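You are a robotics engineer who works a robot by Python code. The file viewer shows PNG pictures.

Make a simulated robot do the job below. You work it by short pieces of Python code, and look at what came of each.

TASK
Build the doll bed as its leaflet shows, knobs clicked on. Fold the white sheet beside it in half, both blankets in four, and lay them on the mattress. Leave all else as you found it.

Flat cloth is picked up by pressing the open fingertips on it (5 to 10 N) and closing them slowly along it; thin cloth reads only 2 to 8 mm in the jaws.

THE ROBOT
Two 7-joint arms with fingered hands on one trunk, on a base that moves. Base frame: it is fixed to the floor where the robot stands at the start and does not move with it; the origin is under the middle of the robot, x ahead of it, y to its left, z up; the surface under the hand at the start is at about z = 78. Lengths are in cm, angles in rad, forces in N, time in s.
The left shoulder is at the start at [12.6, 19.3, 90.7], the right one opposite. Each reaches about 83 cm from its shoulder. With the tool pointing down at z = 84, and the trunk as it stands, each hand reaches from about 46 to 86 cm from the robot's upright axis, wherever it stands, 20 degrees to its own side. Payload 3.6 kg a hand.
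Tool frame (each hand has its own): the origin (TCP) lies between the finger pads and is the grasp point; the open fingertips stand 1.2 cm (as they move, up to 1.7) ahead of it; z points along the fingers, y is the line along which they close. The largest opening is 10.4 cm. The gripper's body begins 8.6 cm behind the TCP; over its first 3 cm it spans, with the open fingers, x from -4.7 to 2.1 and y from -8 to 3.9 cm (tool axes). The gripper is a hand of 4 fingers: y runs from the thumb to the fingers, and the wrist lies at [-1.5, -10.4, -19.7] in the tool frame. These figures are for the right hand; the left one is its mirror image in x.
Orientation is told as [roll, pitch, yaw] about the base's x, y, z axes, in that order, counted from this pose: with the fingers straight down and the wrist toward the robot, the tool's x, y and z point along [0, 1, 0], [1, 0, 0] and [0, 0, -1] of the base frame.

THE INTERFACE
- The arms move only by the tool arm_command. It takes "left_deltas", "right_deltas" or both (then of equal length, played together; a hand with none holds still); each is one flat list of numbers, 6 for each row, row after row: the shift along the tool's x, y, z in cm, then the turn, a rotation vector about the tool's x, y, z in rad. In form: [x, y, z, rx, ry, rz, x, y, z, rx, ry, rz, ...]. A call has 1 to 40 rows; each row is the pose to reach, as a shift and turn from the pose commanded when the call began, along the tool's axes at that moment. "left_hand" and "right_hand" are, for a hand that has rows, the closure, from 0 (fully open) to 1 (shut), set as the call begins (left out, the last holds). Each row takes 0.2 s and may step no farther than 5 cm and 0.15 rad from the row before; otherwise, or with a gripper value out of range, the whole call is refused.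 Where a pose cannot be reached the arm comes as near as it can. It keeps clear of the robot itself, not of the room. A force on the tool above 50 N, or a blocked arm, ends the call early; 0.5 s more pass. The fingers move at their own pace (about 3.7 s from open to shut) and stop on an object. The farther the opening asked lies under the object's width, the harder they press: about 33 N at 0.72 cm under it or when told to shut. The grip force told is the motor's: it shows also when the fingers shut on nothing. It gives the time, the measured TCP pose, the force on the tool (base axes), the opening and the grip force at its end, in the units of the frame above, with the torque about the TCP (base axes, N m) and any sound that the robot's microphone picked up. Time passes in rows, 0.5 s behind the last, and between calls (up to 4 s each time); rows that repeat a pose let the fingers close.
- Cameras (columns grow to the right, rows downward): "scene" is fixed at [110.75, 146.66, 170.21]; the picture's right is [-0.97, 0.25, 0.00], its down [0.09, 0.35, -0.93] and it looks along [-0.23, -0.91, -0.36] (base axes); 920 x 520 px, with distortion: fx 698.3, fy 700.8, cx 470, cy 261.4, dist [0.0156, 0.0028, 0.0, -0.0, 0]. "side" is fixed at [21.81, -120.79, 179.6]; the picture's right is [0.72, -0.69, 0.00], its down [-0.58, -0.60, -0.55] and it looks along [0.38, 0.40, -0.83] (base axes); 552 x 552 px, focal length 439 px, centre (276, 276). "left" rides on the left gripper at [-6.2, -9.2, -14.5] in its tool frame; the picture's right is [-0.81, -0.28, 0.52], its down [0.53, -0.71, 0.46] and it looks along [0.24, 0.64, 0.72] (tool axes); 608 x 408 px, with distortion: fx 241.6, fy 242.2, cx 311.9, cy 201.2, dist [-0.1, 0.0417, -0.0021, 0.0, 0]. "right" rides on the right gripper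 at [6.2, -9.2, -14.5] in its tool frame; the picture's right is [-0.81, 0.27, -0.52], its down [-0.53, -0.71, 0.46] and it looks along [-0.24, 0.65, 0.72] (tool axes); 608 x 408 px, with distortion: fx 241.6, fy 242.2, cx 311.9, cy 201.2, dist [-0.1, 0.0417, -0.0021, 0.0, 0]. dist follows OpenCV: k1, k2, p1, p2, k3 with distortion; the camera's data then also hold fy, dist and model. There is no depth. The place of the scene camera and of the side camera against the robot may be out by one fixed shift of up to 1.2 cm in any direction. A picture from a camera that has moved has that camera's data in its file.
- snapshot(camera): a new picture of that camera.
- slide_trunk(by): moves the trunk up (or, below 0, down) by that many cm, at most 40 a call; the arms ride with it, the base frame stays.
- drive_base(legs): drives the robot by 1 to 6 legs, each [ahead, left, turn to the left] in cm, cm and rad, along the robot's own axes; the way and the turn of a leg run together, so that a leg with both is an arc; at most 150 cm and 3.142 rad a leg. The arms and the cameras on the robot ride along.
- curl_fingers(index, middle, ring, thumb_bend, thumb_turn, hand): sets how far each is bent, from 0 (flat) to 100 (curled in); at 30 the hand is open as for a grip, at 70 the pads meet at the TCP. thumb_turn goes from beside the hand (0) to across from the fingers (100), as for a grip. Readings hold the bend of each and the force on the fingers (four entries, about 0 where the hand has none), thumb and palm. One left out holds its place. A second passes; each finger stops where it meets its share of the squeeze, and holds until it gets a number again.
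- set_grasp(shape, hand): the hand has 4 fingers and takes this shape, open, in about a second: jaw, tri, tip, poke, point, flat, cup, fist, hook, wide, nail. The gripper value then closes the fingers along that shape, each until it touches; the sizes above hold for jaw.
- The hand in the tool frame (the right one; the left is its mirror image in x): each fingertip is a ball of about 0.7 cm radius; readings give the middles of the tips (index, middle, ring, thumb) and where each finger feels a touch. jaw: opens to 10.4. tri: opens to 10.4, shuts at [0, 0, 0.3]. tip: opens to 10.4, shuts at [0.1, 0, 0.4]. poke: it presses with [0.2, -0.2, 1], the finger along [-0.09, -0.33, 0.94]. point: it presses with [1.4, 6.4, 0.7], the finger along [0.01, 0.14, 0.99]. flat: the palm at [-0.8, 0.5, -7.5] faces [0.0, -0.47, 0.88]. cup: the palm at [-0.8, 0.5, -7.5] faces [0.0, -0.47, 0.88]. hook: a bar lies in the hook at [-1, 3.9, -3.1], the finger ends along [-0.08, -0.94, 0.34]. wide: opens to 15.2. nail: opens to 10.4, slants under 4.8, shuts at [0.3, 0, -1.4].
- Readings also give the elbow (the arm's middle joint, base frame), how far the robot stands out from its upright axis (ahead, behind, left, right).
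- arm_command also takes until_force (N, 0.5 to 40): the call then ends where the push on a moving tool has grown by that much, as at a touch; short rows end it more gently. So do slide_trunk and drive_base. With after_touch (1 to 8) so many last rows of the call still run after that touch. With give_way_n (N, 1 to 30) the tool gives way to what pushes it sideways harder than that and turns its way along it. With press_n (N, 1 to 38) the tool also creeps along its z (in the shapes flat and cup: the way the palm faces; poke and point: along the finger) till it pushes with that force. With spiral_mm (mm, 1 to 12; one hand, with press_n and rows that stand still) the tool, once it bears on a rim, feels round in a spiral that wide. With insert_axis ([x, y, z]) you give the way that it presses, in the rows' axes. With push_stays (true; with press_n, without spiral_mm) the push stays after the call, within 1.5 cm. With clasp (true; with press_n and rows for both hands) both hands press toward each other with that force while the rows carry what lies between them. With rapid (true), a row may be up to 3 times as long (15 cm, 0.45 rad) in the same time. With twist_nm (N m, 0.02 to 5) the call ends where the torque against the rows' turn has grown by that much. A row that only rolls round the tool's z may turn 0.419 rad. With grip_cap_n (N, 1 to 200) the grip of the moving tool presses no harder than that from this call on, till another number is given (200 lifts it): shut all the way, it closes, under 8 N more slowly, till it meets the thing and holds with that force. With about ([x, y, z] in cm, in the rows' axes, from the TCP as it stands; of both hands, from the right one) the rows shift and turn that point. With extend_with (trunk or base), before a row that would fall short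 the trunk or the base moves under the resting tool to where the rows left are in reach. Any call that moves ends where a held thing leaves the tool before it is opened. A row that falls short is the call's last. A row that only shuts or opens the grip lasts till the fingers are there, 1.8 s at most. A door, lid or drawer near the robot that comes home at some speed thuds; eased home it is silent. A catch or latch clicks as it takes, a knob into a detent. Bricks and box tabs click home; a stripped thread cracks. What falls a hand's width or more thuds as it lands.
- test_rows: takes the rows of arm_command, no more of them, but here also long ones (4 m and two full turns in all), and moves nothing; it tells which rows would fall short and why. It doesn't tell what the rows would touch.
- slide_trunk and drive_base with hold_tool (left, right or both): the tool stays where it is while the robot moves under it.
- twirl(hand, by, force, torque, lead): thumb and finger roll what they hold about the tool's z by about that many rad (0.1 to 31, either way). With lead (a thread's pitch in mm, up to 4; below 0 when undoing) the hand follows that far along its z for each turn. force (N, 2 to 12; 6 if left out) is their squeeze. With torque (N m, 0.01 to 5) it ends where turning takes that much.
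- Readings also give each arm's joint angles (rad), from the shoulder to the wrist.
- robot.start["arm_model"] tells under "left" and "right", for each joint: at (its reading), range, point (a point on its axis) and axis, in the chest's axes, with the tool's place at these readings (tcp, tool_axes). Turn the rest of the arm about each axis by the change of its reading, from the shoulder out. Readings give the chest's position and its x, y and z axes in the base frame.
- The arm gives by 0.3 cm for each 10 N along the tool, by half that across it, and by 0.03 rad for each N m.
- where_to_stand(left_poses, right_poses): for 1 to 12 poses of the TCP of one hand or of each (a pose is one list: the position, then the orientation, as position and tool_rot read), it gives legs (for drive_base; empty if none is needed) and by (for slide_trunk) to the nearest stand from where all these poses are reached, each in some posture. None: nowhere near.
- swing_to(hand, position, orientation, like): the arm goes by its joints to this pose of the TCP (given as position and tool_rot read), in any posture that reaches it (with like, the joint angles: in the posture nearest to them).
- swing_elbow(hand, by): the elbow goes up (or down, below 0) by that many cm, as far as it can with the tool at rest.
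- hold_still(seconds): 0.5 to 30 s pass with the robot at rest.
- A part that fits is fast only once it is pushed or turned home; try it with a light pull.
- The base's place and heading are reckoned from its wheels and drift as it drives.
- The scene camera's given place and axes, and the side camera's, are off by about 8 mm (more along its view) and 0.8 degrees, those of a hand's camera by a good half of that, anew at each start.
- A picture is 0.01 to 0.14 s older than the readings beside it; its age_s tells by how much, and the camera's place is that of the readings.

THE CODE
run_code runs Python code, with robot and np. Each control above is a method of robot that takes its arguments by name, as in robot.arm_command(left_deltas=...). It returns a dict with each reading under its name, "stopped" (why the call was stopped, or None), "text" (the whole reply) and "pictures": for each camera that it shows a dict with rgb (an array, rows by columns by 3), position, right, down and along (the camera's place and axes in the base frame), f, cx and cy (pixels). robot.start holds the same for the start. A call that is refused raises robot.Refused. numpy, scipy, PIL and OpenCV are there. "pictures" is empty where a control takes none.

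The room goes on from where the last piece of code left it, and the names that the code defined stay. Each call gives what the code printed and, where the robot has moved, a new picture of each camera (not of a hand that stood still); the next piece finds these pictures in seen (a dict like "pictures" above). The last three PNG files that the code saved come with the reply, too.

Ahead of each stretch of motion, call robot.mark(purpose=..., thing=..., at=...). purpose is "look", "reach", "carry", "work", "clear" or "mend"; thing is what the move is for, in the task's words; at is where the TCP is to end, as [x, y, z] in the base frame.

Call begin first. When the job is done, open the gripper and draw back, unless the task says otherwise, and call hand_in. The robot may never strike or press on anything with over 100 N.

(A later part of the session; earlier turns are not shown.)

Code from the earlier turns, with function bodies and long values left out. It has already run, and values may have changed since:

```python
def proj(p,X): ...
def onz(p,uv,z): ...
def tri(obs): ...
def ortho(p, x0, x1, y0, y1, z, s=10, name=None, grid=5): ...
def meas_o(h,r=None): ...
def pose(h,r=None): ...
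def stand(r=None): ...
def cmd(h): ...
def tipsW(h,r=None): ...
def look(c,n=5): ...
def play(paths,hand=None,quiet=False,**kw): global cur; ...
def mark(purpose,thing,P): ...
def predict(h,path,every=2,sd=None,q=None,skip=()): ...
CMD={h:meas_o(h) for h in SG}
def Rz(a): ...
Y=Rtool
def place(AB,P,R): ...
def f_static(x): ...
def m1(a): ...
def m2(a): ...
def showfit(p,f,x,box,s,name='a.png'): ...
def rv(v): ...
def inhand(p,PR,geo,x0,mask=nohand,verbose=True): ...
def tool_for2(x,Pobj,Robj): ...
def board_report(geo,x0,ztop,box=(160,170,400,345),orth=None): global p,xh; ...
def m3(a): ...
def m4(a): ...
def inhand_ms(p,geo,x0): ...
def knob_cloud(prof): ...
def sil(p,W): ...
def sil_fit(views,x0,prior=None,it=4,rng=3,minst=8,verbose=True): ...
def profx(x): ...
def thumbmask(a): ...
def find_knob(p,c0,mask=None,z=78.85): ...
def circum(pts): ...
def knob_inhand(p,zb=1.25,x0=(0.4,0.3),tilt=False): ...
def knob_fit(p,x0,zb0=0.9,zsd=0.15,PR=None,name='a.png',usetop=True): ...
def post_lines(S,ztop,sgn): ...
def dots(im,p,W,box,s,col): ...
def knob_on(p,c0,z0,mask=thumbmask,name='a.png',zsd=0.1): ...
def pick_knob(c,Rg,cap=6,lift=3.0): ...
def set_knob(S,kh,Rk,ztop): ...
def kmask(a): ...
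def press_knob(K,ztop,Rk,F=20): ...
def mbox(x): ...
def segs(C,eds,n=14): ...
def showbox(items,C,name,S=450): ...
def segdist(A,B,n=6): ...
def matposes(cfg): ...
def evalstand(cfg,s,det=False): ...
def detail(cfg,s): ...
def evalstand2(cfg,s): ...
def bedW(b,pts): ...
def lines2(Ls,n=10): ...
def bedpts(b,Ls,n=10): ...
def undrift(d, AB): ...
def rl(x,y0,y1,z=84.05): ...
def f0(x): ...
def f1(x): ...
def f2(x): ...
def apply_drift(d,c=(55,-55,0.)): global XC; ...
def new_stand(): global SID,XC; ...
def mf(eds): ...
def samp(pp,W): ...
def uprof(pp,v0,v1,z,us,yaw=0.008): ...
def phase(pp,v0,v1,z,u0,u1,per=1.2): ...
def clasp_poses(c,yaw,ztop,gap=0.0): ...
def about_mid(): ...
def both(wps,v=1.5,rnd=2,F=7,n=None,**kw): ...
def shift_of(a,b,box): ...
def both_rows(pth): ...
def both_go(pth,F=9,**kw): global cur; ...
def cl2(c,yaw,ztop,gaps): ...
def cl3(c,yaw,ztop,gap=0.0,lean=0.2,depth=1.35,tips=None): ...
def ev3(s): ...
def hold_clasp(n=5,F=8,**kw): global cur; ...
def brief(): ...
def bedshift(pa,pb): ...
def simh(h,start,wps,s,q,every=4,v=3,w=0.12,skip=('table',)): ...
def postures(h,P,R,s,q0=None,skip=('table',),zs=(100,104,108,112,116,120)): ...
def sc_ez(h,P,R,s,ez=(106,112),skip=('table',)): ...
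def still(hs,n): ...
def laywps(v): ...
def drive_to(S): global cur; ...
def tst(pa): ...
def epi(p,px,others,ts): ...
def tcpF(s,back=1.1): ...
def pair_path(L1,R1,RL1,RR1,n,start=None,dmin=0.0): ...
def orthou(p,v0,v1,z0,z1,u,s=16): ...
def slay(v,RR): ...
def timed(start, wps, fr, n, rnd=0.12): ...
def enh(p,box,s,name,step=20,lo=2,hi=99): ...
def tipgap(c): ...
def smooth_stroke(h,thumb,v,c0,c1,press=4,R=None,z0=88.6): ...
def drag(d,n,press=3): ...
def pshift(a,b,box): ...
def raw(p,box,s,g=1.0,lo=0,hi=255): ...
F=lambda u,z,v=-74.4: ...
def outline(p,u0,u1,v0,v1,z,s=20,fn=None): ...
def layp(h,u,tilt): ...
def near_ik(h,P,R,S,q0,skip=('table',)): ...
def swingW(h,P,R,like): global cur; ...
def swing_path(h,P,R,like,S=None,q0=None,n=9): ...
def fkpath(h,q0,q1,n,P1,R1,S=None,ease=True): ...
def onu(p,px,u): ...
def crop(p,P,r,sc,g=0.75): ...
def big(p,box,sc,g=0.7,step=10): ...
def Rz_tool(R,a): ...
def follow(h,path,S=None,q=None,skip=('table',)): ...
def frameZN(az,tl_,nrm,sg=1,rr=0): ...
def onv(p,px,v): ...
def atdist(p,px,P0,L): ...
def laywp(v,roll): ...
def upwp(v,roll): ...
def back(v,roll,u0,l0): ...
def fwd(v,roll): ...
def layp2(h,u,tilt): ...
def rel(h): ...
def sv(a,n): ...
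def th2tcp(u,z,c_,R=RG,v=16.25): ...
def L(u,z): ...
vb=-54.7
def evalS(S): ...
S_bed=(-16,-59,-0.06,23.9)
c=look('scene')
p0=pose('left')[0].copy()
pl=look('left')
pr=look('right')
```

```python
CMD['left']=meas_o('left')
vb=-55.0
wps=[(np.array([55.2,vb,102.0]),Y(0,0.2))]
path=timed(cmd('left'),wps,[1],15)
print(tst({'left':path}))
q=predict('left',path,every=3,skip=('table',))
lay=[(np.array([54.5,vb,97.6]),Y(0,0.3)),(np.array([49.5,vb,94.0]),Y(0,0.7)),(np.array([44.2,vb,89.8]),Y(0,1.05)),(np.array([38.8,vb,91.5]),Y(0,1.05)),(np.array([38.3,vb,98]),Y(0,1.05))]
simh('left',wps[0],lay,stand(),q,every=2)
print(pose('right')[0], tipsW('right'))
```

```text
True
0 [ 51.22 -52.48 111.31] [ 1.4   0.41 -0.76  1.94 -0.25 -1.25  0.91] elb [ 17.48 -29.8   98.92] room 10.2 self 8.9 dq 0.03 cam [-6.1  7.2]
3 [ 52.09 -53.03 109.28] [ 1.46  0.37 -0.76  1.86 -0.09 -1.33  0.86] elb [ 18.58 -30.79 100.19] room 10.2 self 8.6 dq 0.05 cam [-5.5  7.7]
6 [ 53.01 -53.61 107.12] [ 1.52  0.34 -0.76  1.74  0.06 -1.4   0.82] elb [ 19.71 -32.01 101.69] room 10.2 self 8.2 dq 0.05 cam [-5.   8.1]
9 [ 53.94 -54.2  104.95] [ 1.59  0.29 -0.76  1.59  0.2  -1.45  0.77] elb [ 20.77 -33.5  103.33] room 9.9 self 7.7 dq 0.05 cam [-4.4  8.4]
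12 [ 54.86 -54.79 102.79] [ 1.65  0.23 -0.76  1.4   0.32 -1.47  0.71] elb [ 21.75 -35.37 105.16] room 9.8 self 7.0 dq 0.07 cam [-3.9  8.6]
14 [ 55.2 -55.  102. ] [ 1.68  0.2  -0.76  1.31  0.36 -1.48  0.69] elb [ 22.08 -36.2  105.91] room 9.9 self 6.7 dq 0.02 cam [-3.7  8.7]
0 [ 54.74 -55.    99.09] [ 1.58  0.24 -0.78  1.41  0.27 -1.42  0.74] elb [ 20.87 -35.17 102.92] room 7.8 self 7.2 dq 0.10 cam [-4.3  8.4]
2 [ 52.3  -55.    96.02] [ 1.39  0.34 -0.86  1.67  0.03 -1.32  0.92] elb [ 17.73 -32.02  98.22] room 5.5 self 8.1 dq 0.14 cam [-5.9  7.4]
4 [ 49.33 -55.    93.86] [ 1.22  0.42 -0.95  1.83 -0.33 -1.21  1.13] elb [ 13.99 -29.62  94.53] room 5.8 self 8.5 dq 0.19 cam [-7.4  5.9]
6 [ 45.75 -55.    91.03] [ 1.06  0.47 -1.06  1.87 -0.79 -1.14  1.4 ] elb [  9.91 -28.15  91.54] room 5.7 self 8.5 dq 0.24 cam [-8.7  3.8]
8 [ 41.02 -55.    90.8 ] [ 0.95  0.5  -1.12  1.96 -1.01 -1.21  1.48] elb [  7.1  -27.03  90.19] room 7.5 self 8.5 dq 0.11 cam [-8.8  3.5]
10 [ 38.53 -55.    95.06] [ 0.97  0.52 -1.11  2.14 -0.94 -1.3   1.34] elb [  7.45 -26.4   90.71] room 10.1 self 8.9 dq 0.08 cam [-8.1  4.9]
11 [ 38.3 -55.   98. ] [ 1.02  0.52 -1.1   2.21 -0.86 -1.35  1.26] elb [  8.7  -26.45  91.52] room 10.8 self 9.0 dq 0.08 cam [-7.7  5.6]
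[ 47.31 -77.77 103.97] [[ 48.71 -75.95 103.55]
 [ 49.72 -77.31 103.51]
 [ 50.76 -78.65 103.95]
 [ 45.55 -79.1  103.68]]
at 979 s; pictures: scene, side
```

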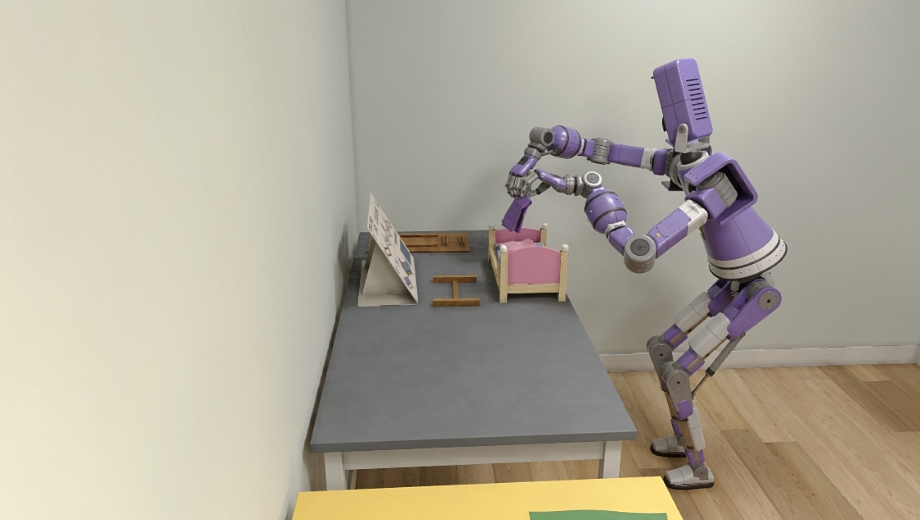

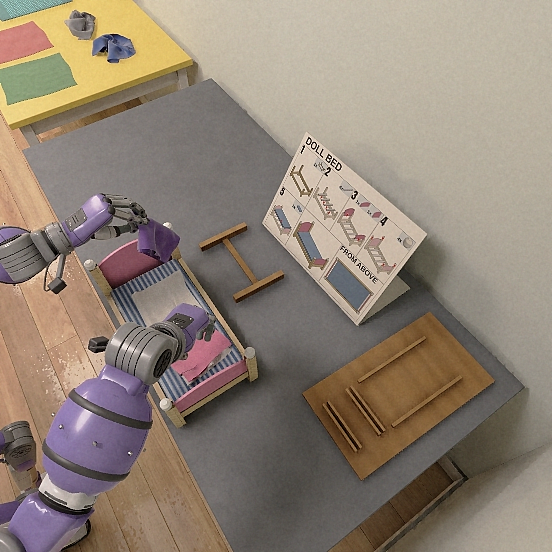

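```python
mark('carry','purple blanket',wps[0][0])
r=play({'left':path})
_=look('scene',1)
pl=look('left'); pr=look('right'); c=look('scene'); sd=look('side')
sv(big(pl,(200,160,520,408),3,g=0.5),'a.png')
sv(big(pr,(130,0,330,200),5),'b.png')
sv(crop(sd,pose('left')[0]-[0,0,6],40,11),'c.png')
```

```text
t 982.1 stopped: None | trunk 23.9
 left P [ 55.21 -55.04 102.  ] rpy [ 0.    -0.202 -0.003] F [-0.23 -0.45 -0.5 ] Tq [ 0.04 -0.03  0.04] w 0.00 g 9.9 ff [0.0, 0.1, 0.0, 0.0, 0.1, 0.1]
   q [ 1.68  0.18 -0.69  1.35  0.3  -1.51  0.65] elb [ 22.36 -36.93 104.6 ] camfore [-3.2  8.9]
  > left joints allow a turn about the tool's z of: [1.396, -1.222]
  > stops so far: 1
at 982 s; pictures: scene, left, side, a.png, b.png, c.png
```

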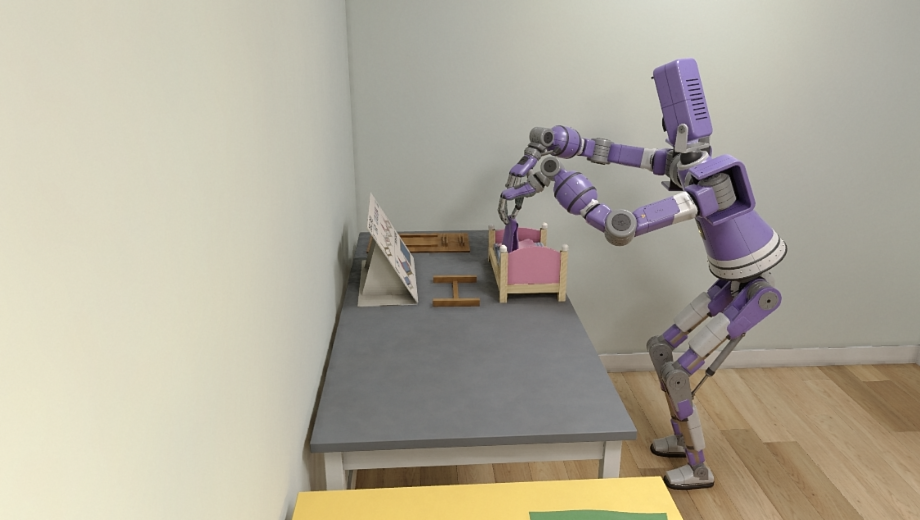

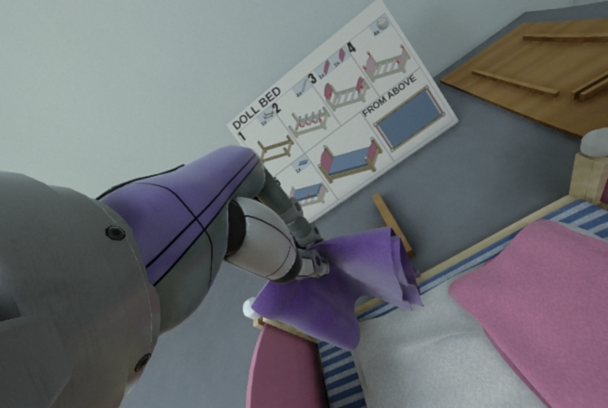

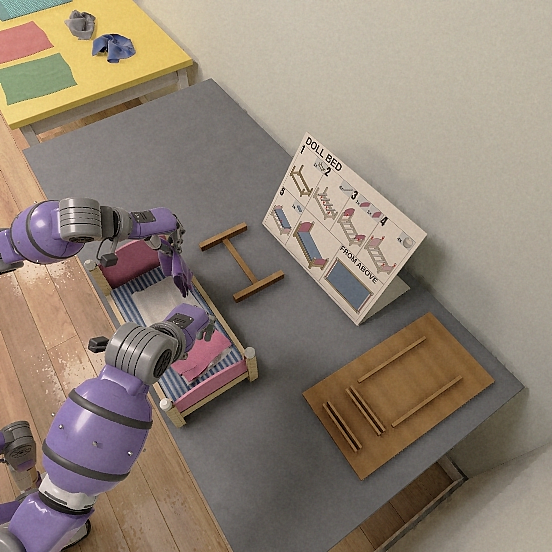

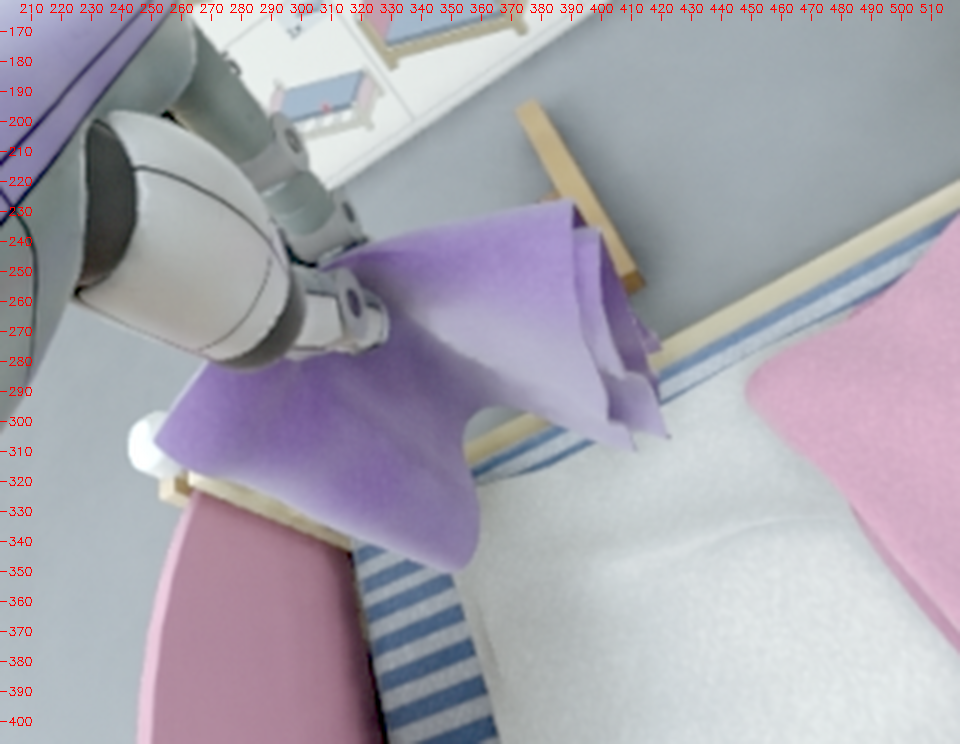

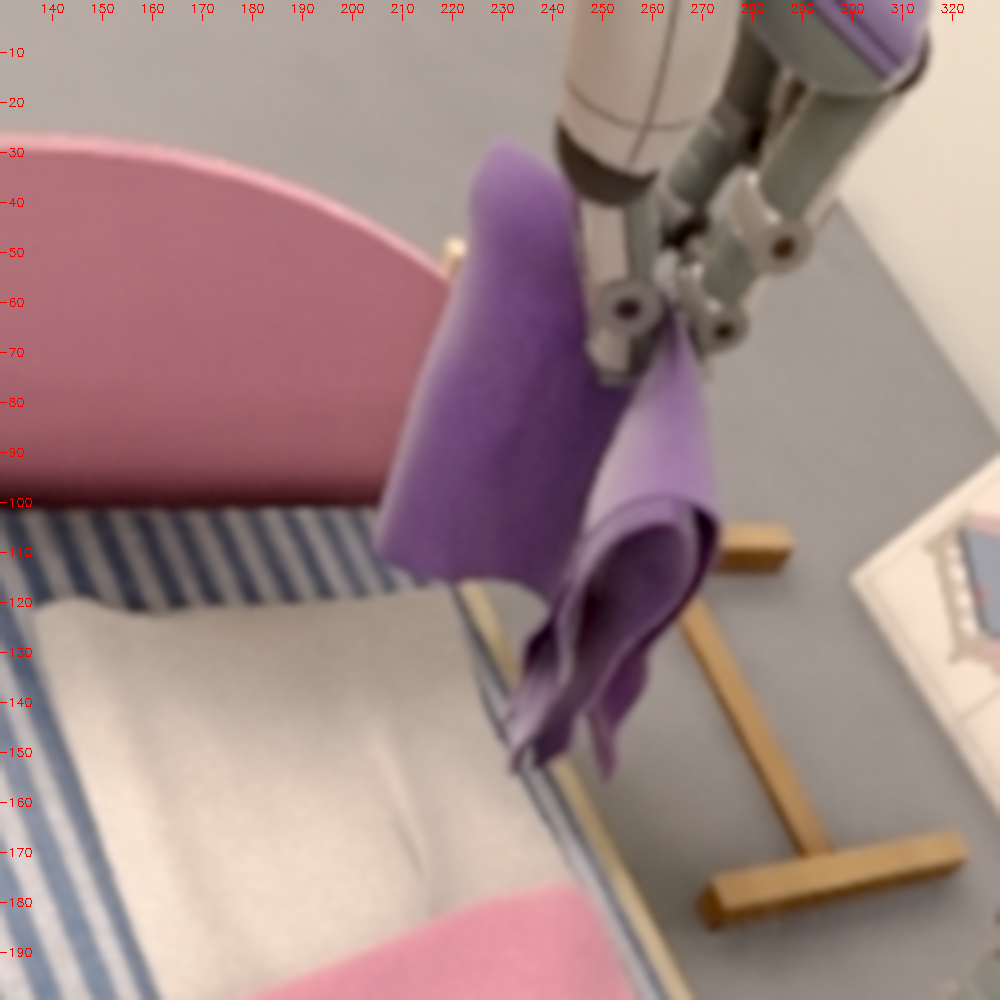

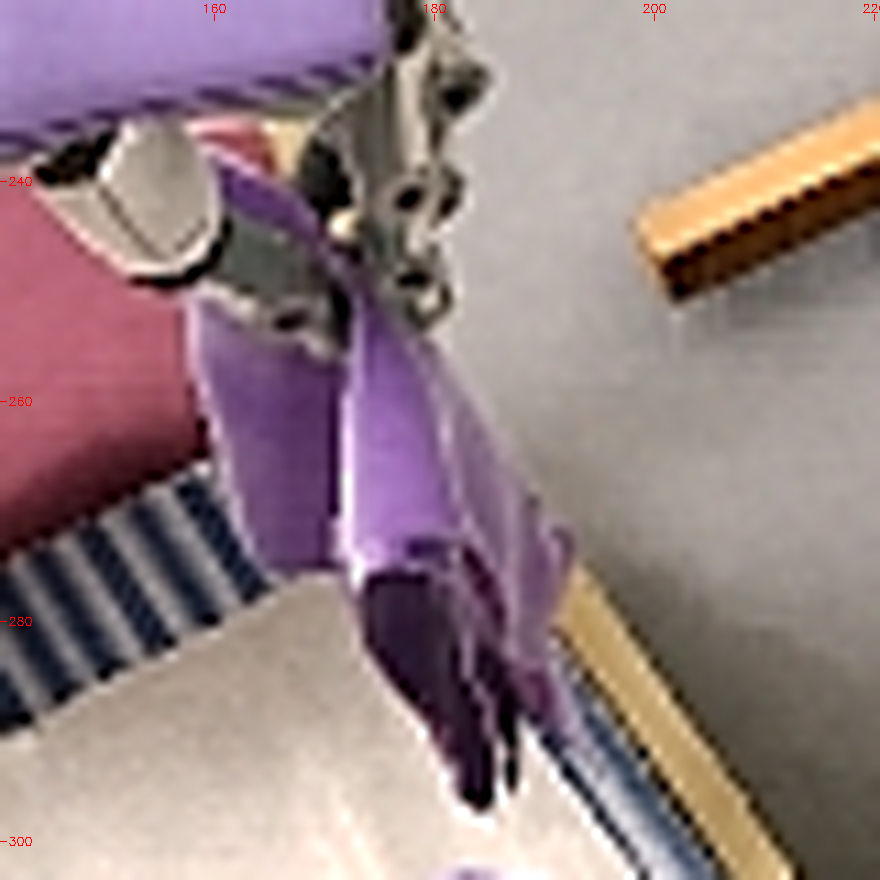

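```python
for nm,a_,b_ in [('fold bottom',(353,350),(206,110)),('ridge bottom',(360,296),(240,121)),('free L1',(411,309),(232,154)),('free L4',(419,276),(251,155)),('free L2',(422,305),(237,153)),('top fold corner',(252,306),(229,29)),('top free corner',(390,227),(265,99))]:
    print(nm,tri([(pl,a_),(pr,b_)]))
print(tipsW('left'))
```

```text
fold bottom (array([ 51.38, -51.42,  90.68]), [array([-0. , -1.4]), array([-0.9, -0.1])])
ridge bottom (array([ 56.16, -53.9 ,  90.72]), [array([-0.1, -0.9]), array([-0.6,  0. ])])
free L1 (array([ 53.89, -57.92,  87.61]), [array([-0.3, -1.7]), array([-1.1,  0. ])])
free L4 (array([ 55.23, -60.47,  90.57]), [array([-0.2, -0.7]), array([-0.4,  0.1])])
free L2 (array([ 53.04, -59.45,  90.14]), [array([-0.8, -4.4]), array([-2.8, -0. ])])
top fold corner (array([ 52.85, -49.16, 102.38]), [array([0. , 0.7]), array([ 0.4, -0. ])])
top free corner (array([ 52.62, -60.89, 102.47]), [array([2. , 4.8]), array([ 2.7, -0.9])])
[[ 55.55 -55.57 101.63]
 [ 55.66 -53.94 101.59]
 [ 55.23 -52.27 102.05]
 [ 54.11 -54.9  101.2 ]]
at 982 s; pictures: none, as the robot has not moved
```

```python
def YW(yaw,lean): return Rz(yaw)@Y(0,lean)
wps=[(np.array([57.7,vb,98.3]),YW(-.2,.2)),(np.array([55.3,vb,96.7]),YW(-.16,.35)),(np.array([51.5,vb,94.8]),YW(-.1,.6)),(np.array([47.2,vb,92.4]),YW(-.04,.85)),(np.array([43.2,vb,89.9]),YW(0,1.05))]
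path=timed(cmd('left'),wps,[.22,.4,.6,.8,1],30,rnd=0.08)
print(tst({'left':path}))
q=predict('left',path,every=4,skip=('table',))
```

```text
True
0 [ 55.26 -55.   101.91] [ 1.65  0.17 -0.7   1.31  0.32 -1.49  0.64] elb [ 21.91 -36.96 105.13] room 9.5 self 6.5 dq 0.04 cam [-3.3  8.9]
4 [ 56.58 -55.    99.96] [ 1.65  0.2  -0.72  1.25  0.4  -1.36  0.55] elb [ 21.78 -36.16 104.93] room 8.5 self 6.8 dq 0.04 cam [-3.2  8.9]
8 [ 57.   -55.    97.83] [ 1.59  0.24 -0.74  1.27  0.44 -1.24  0.5 ] elb [ 21.08 -34.91 103.45] room 6.8 self 7.3 dq 0.06 cam [-3.3  8.9]
12 [ 54.83 -55.    96.47] [ 1.44  0.3  -0.74  1.51  0.26 -1.21  0.63] elb [ 18.72 -32.97  99.37] room 4.8 self 7.9 dq 0.06 cam [-4.4  8.4]
16 [ 51.96 -55.    95.03] [ 1.24  0.34 -0.74  1.73 -0.04 -1.14  0.79] elb [ 15.02 -31.53  94.83] room 5.0 self 8.0 dq 0.08 cam [-5.7  7.5]
20 [ 48.76 -55.    93.27] [ 1.05  0.36 -0.77  1.86 -0.4  -1.05  0.97] elb [ 10.57 -30.95  90.9 ] room 4.8 self 7.3 dq 0.10 cam [-7.   6.4]
24 [ 45.62 -55.    91.42] [ 0.88  0.35 -0.8   1.89 -0.79 -0.97  1.18] elb [  6.2  -30.86  88.16] room 5.4 self 6.5 dq 0.09 cam [-8.1  5. ]
28 [ 43.31 -55.    89.97] [ 0.77  0.35 -0.82  1.87 -1.09 -0.94  1.37] elb [  3.23 -31.01  86.77] room 5.3 self 5.8 dq 0.04 cam [-8.7  3.7]
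29 [ 43.2 -55.   89.9] [ 0.77  0.34 -0.82  1.87 -1.1  -0.94  1.38] elb [  3.11 -31.02  86.72] room 5.3 self 5.8 dq 0.01 cam [-8.8  3.6]
at 982 s; pictures: scene, side
```

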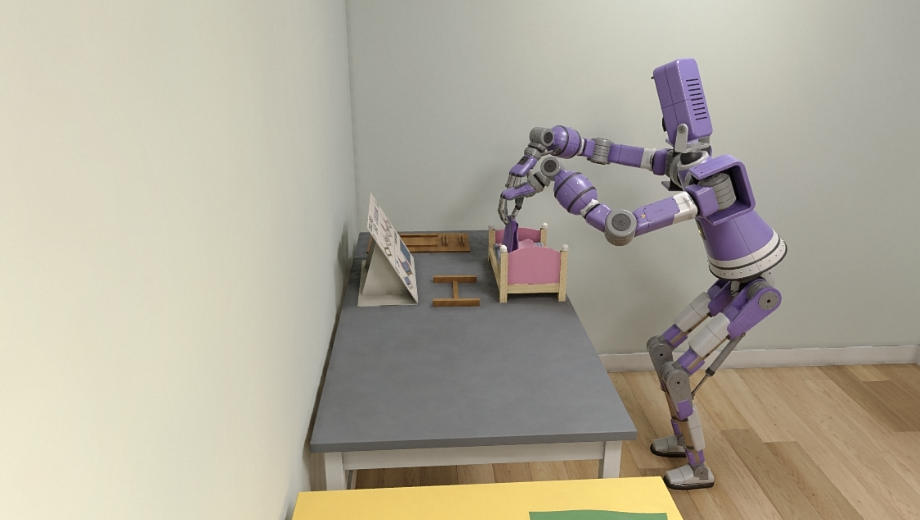

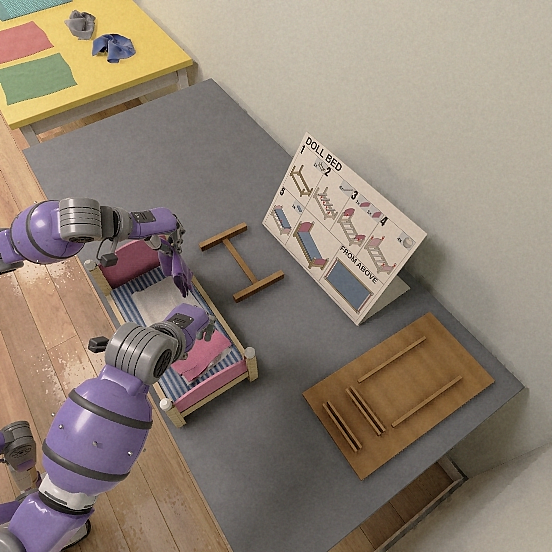

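```python
mark('carry','purple blanket',wps[-1][0])
r=play({'left':path})
_=look('scene',1)
pl=look('left'); pr=look('right'); c=look('scene'); sd=look('side')
sv(big(pl,(200,160,520,408),3,g=0.5),'a.png')
sv(big(pr,(70,40,290,240),5),'b.png')
sv(crop(sd,np.array([47,-56,87]),50,10),'c.png')
```

```text
t 988.8 stopped: None | trunk 23.9
 left P [ 43.19 -55.02  89.92] rpy [-0.005 -1.047  0.002] F [ 0.02 -0.1  -0.7 ] Tq [-0.01 -0.06  0.02] w 0.00 g 10.1 ff [0.1, 0.0, 0.0, 0.0, 0.0, 0.0]
   q [ 0.77  0.34 -0.8   1.9  -1.11 -0.92  1.36] elb [  2.76 -31.3   86.3 ] camfore [-8.7  3.8]
  > left joints allow a turn about the tool's z of: [5.585, -1.571]
  > stops so far: 1
at 989 s; pictures: scene, left, side, a.png, b.png, c.png
```

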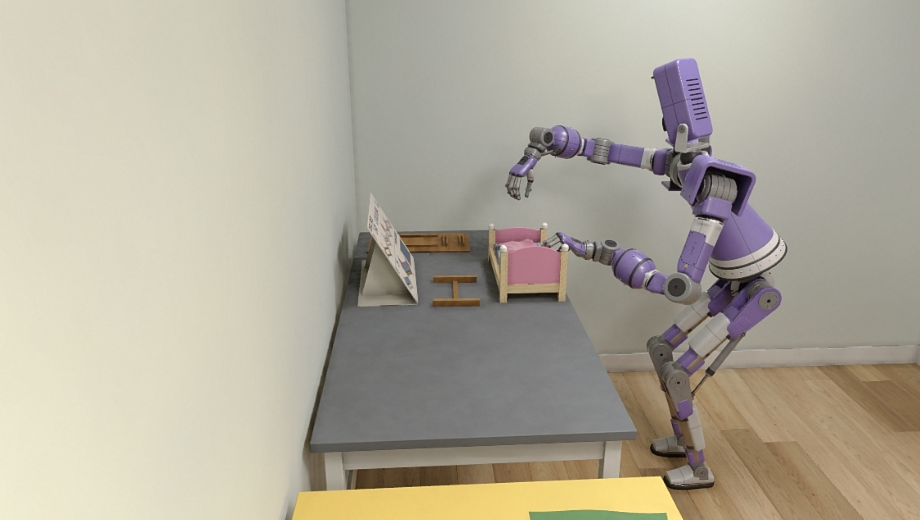

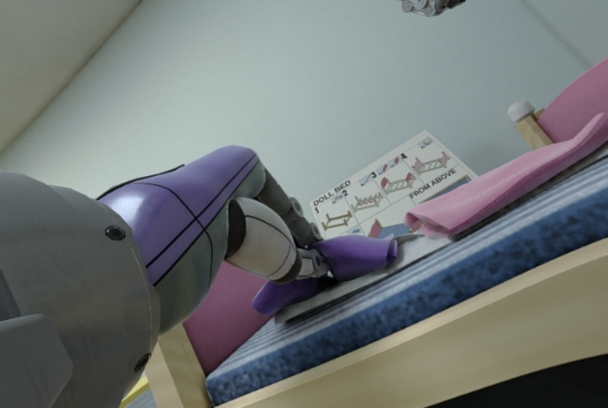

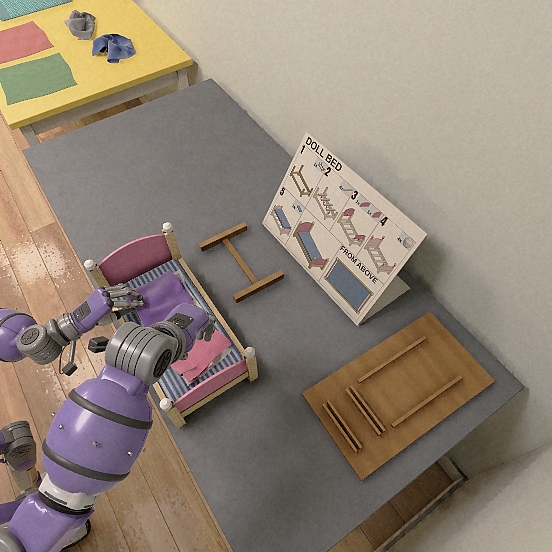

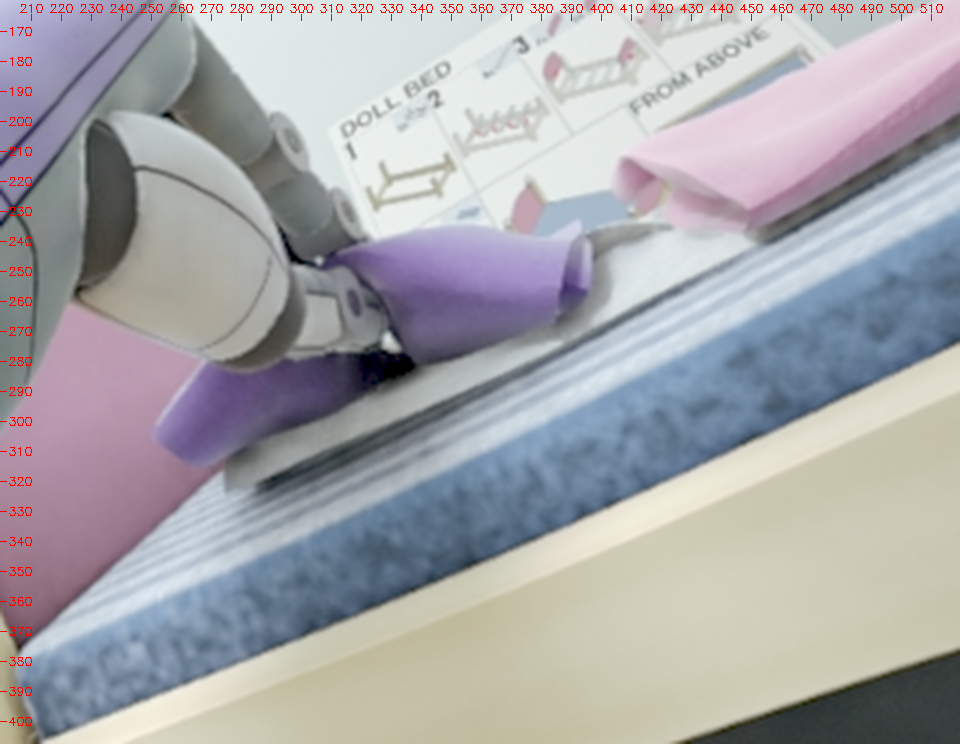

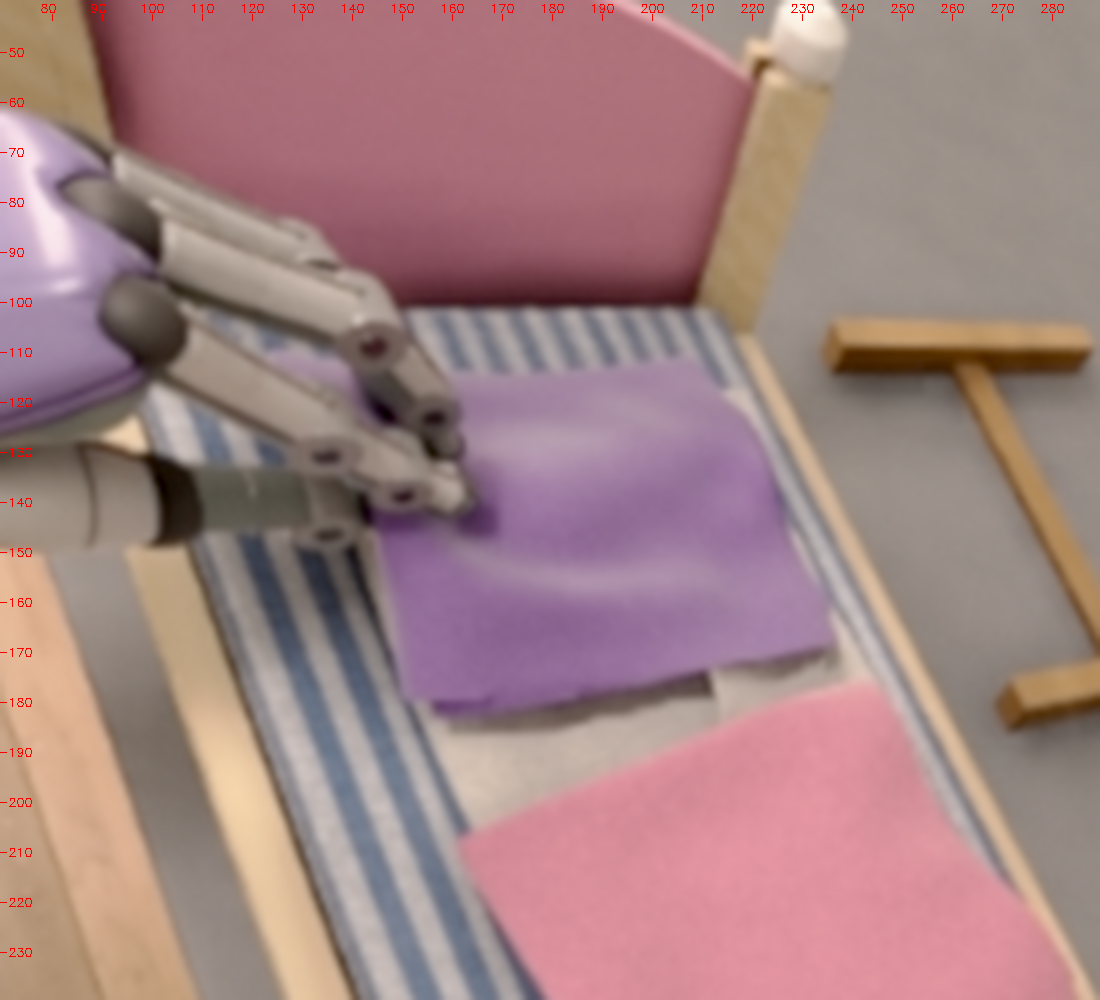

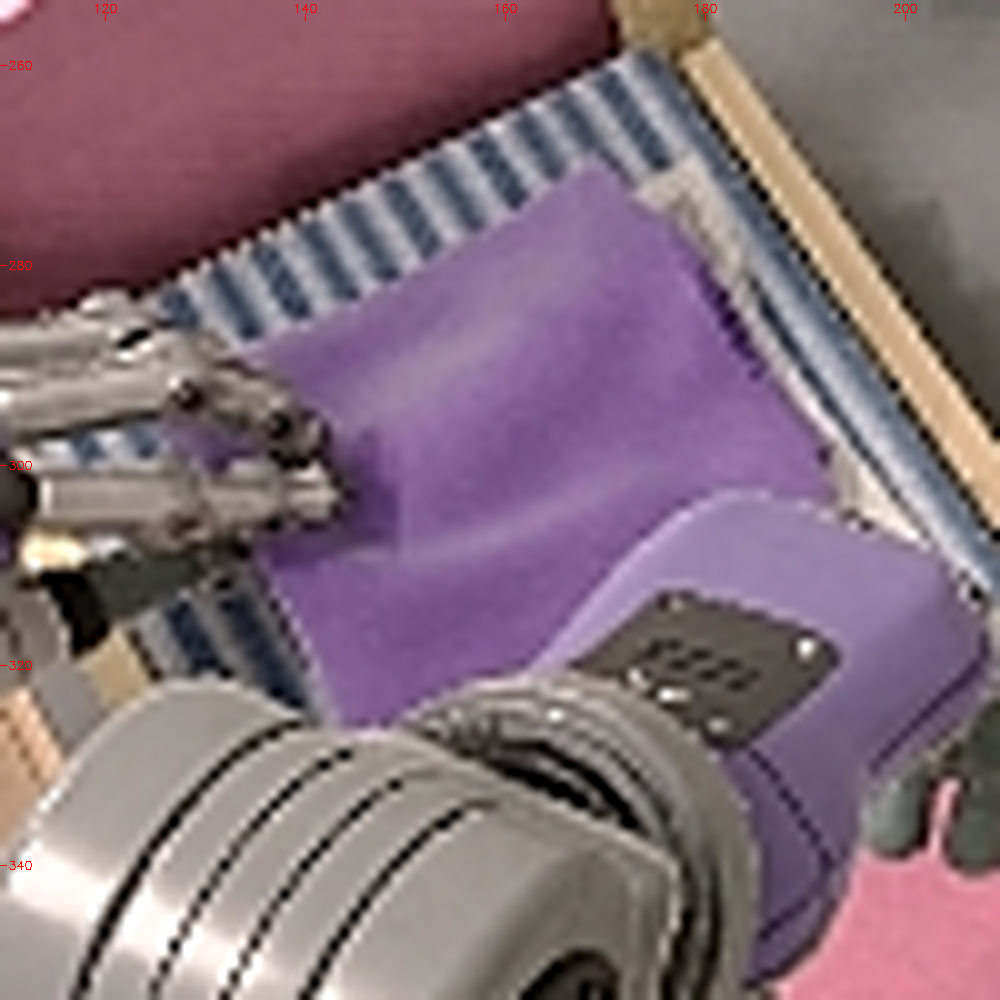

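```python
pr=look('right',10); sd=look('side',10)
sv(ortho(pr,36,60,-70,-42,87.0,s=36),'a.png')
sv(ortho(sd,36,60,-70,-42,87.0,s=36),'c.png')
sv(big(pr,(140,100,260,200),9,g=0.6),'b.png')
print(tri([(pr,(207,111)),(sd,(168.5,269))]))
print(tri([(pr,(150,179)),(pl,(387,241))]))
print(tri([(pr,(237,169)),(pl,(393,234))]))
```

```text
(array([ 53.23, -48.77,  87.73]), [array([-0.3, -0.5]), array([0.3, 0.2])])
(array([ 41.44, -60.24,  87.93]), [array([0.1, 0.4]), array([-0.9, -0. ])])
(array([ 54.1 , -60.4 ,  86.96]), [array([-0.1, -0.3]), array([ 0.4, -0. ])])
at 989 s; pictures: a.png, c.png, b.png
```

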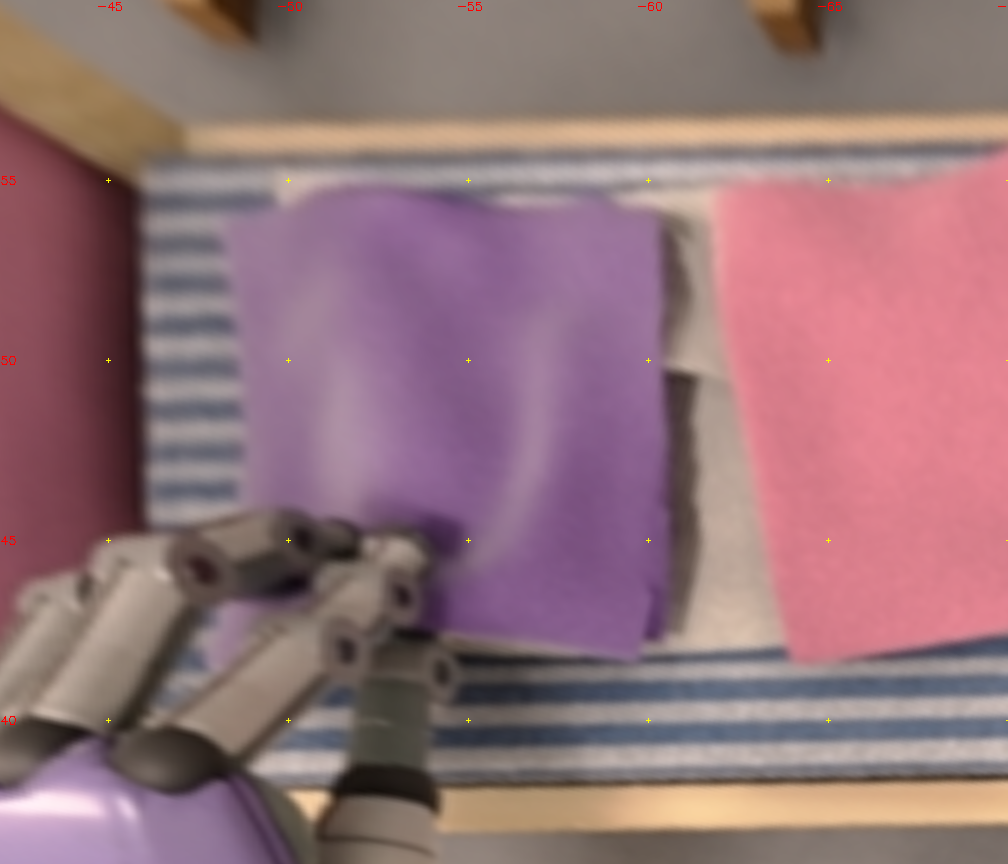

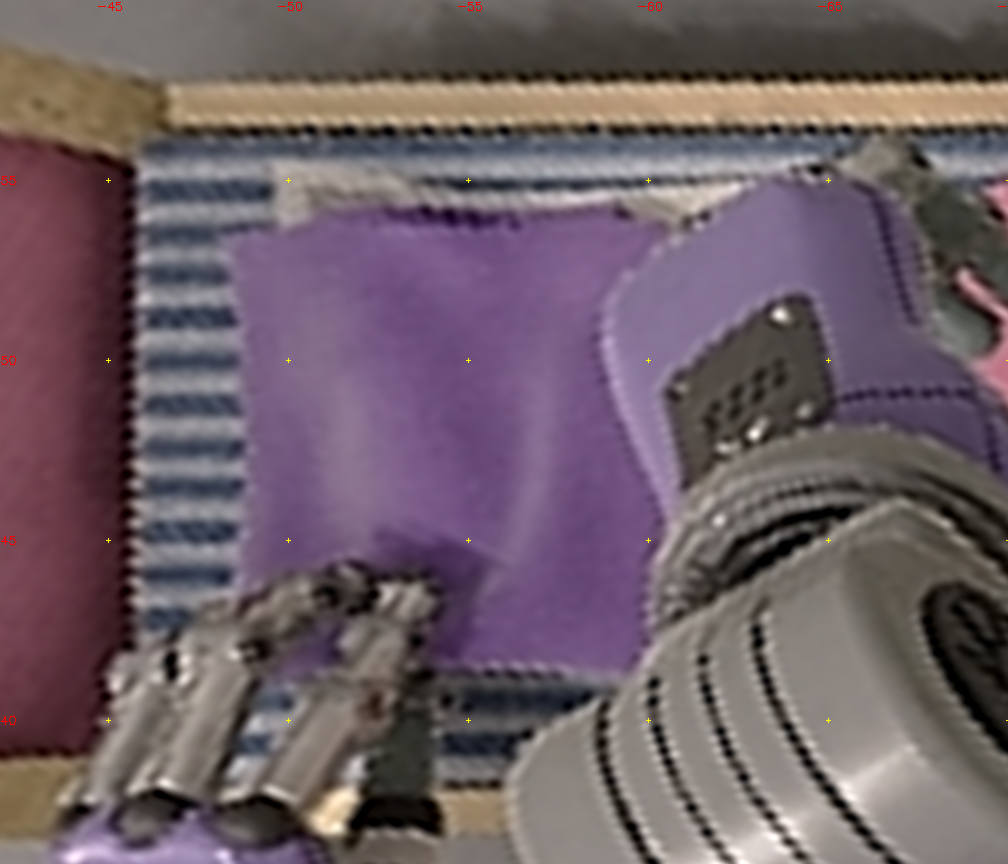

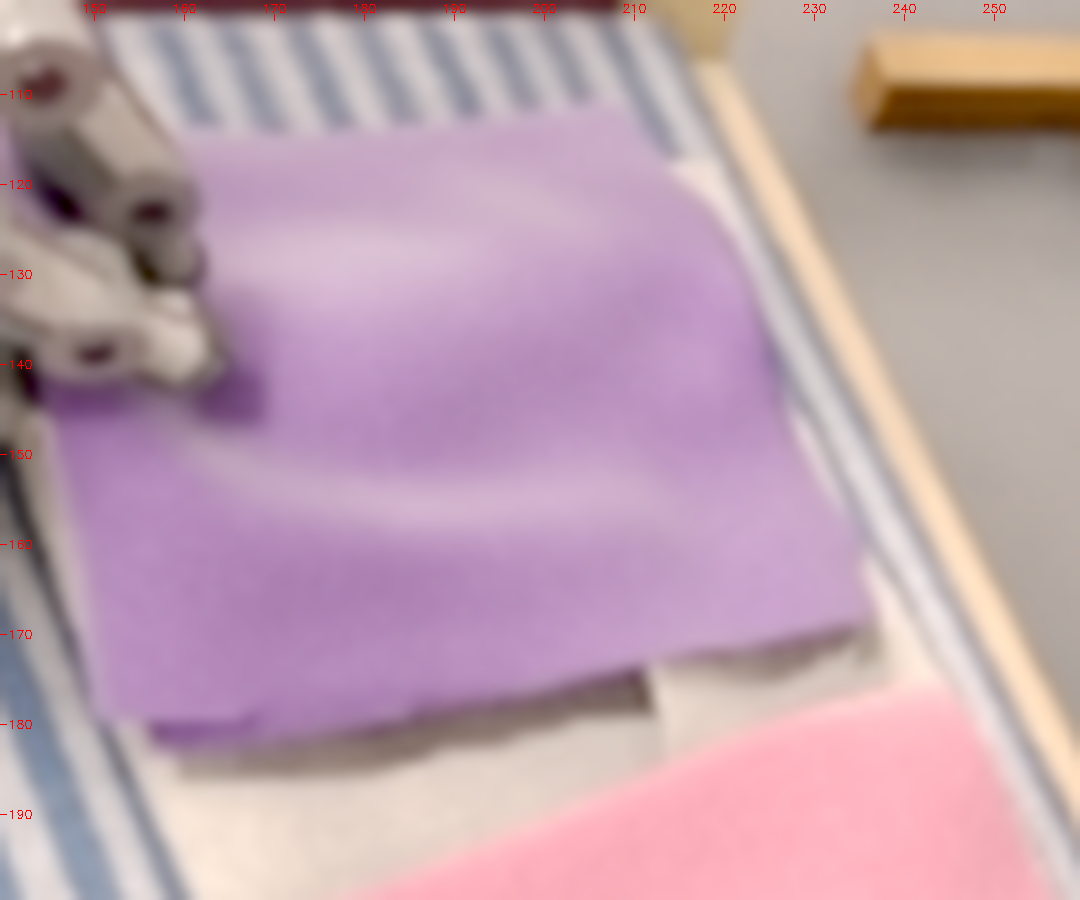

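```python
P0,R0=cmd('left')
seq=[(.1,.1),(.2,.25),(.3,.4),(.2,.55),(-.5,.7),(-2,.85),(-3.8,1.1),(-5.2,1.9),(-6,3.6),(-6.2,5.8),(-6,7.6),(-5.8,8.4)]
path=[(P0+np.array([a_,0,b_]),R0) for a_,b_ in seq]
print(tst({'left':path}))
mark('clear','purple blanket',path[-1][0])
r=play({'left':path},{'left':0.68})
_=look('scene',1)
pl=look('left'); pr=look('right',8); c=look('scene'); sd=look('side',8)
sv(big(pl,(260,230,600,408),3,g=0.6),'a.png')
sv(big(pr,(90,80,310,320),4),'b.png')
sv(crop(sd,np.array([47,-56,87]),50,10),'c.png')
```

```text
True
t 991.7 stopped: None | trunk 23.9
 left P [ 37.34 -55.01  98.33] rpy [-0.004 -1.047  0.   ] F [-0.08 -0.12 -0.8 ] Tq [-0.01 -0.09  0.01] w 3.27 g 0.0 ff [0.0, 0.1, 0.0, 0.0, 0.0, 0.0]
   q [ 0.75  0.35 -0.81  2.26 -0.94 -1.11  1.02] elb [  2.2  -30.99  86.2 ] camfore [-7.1  6.3]
  > left joints allow a turn about the tool's z of: [5.76, -1.396]
  > stops so far: 1
at 992 s; pictures: scene, left, side, a.png, b.png, c.png
```

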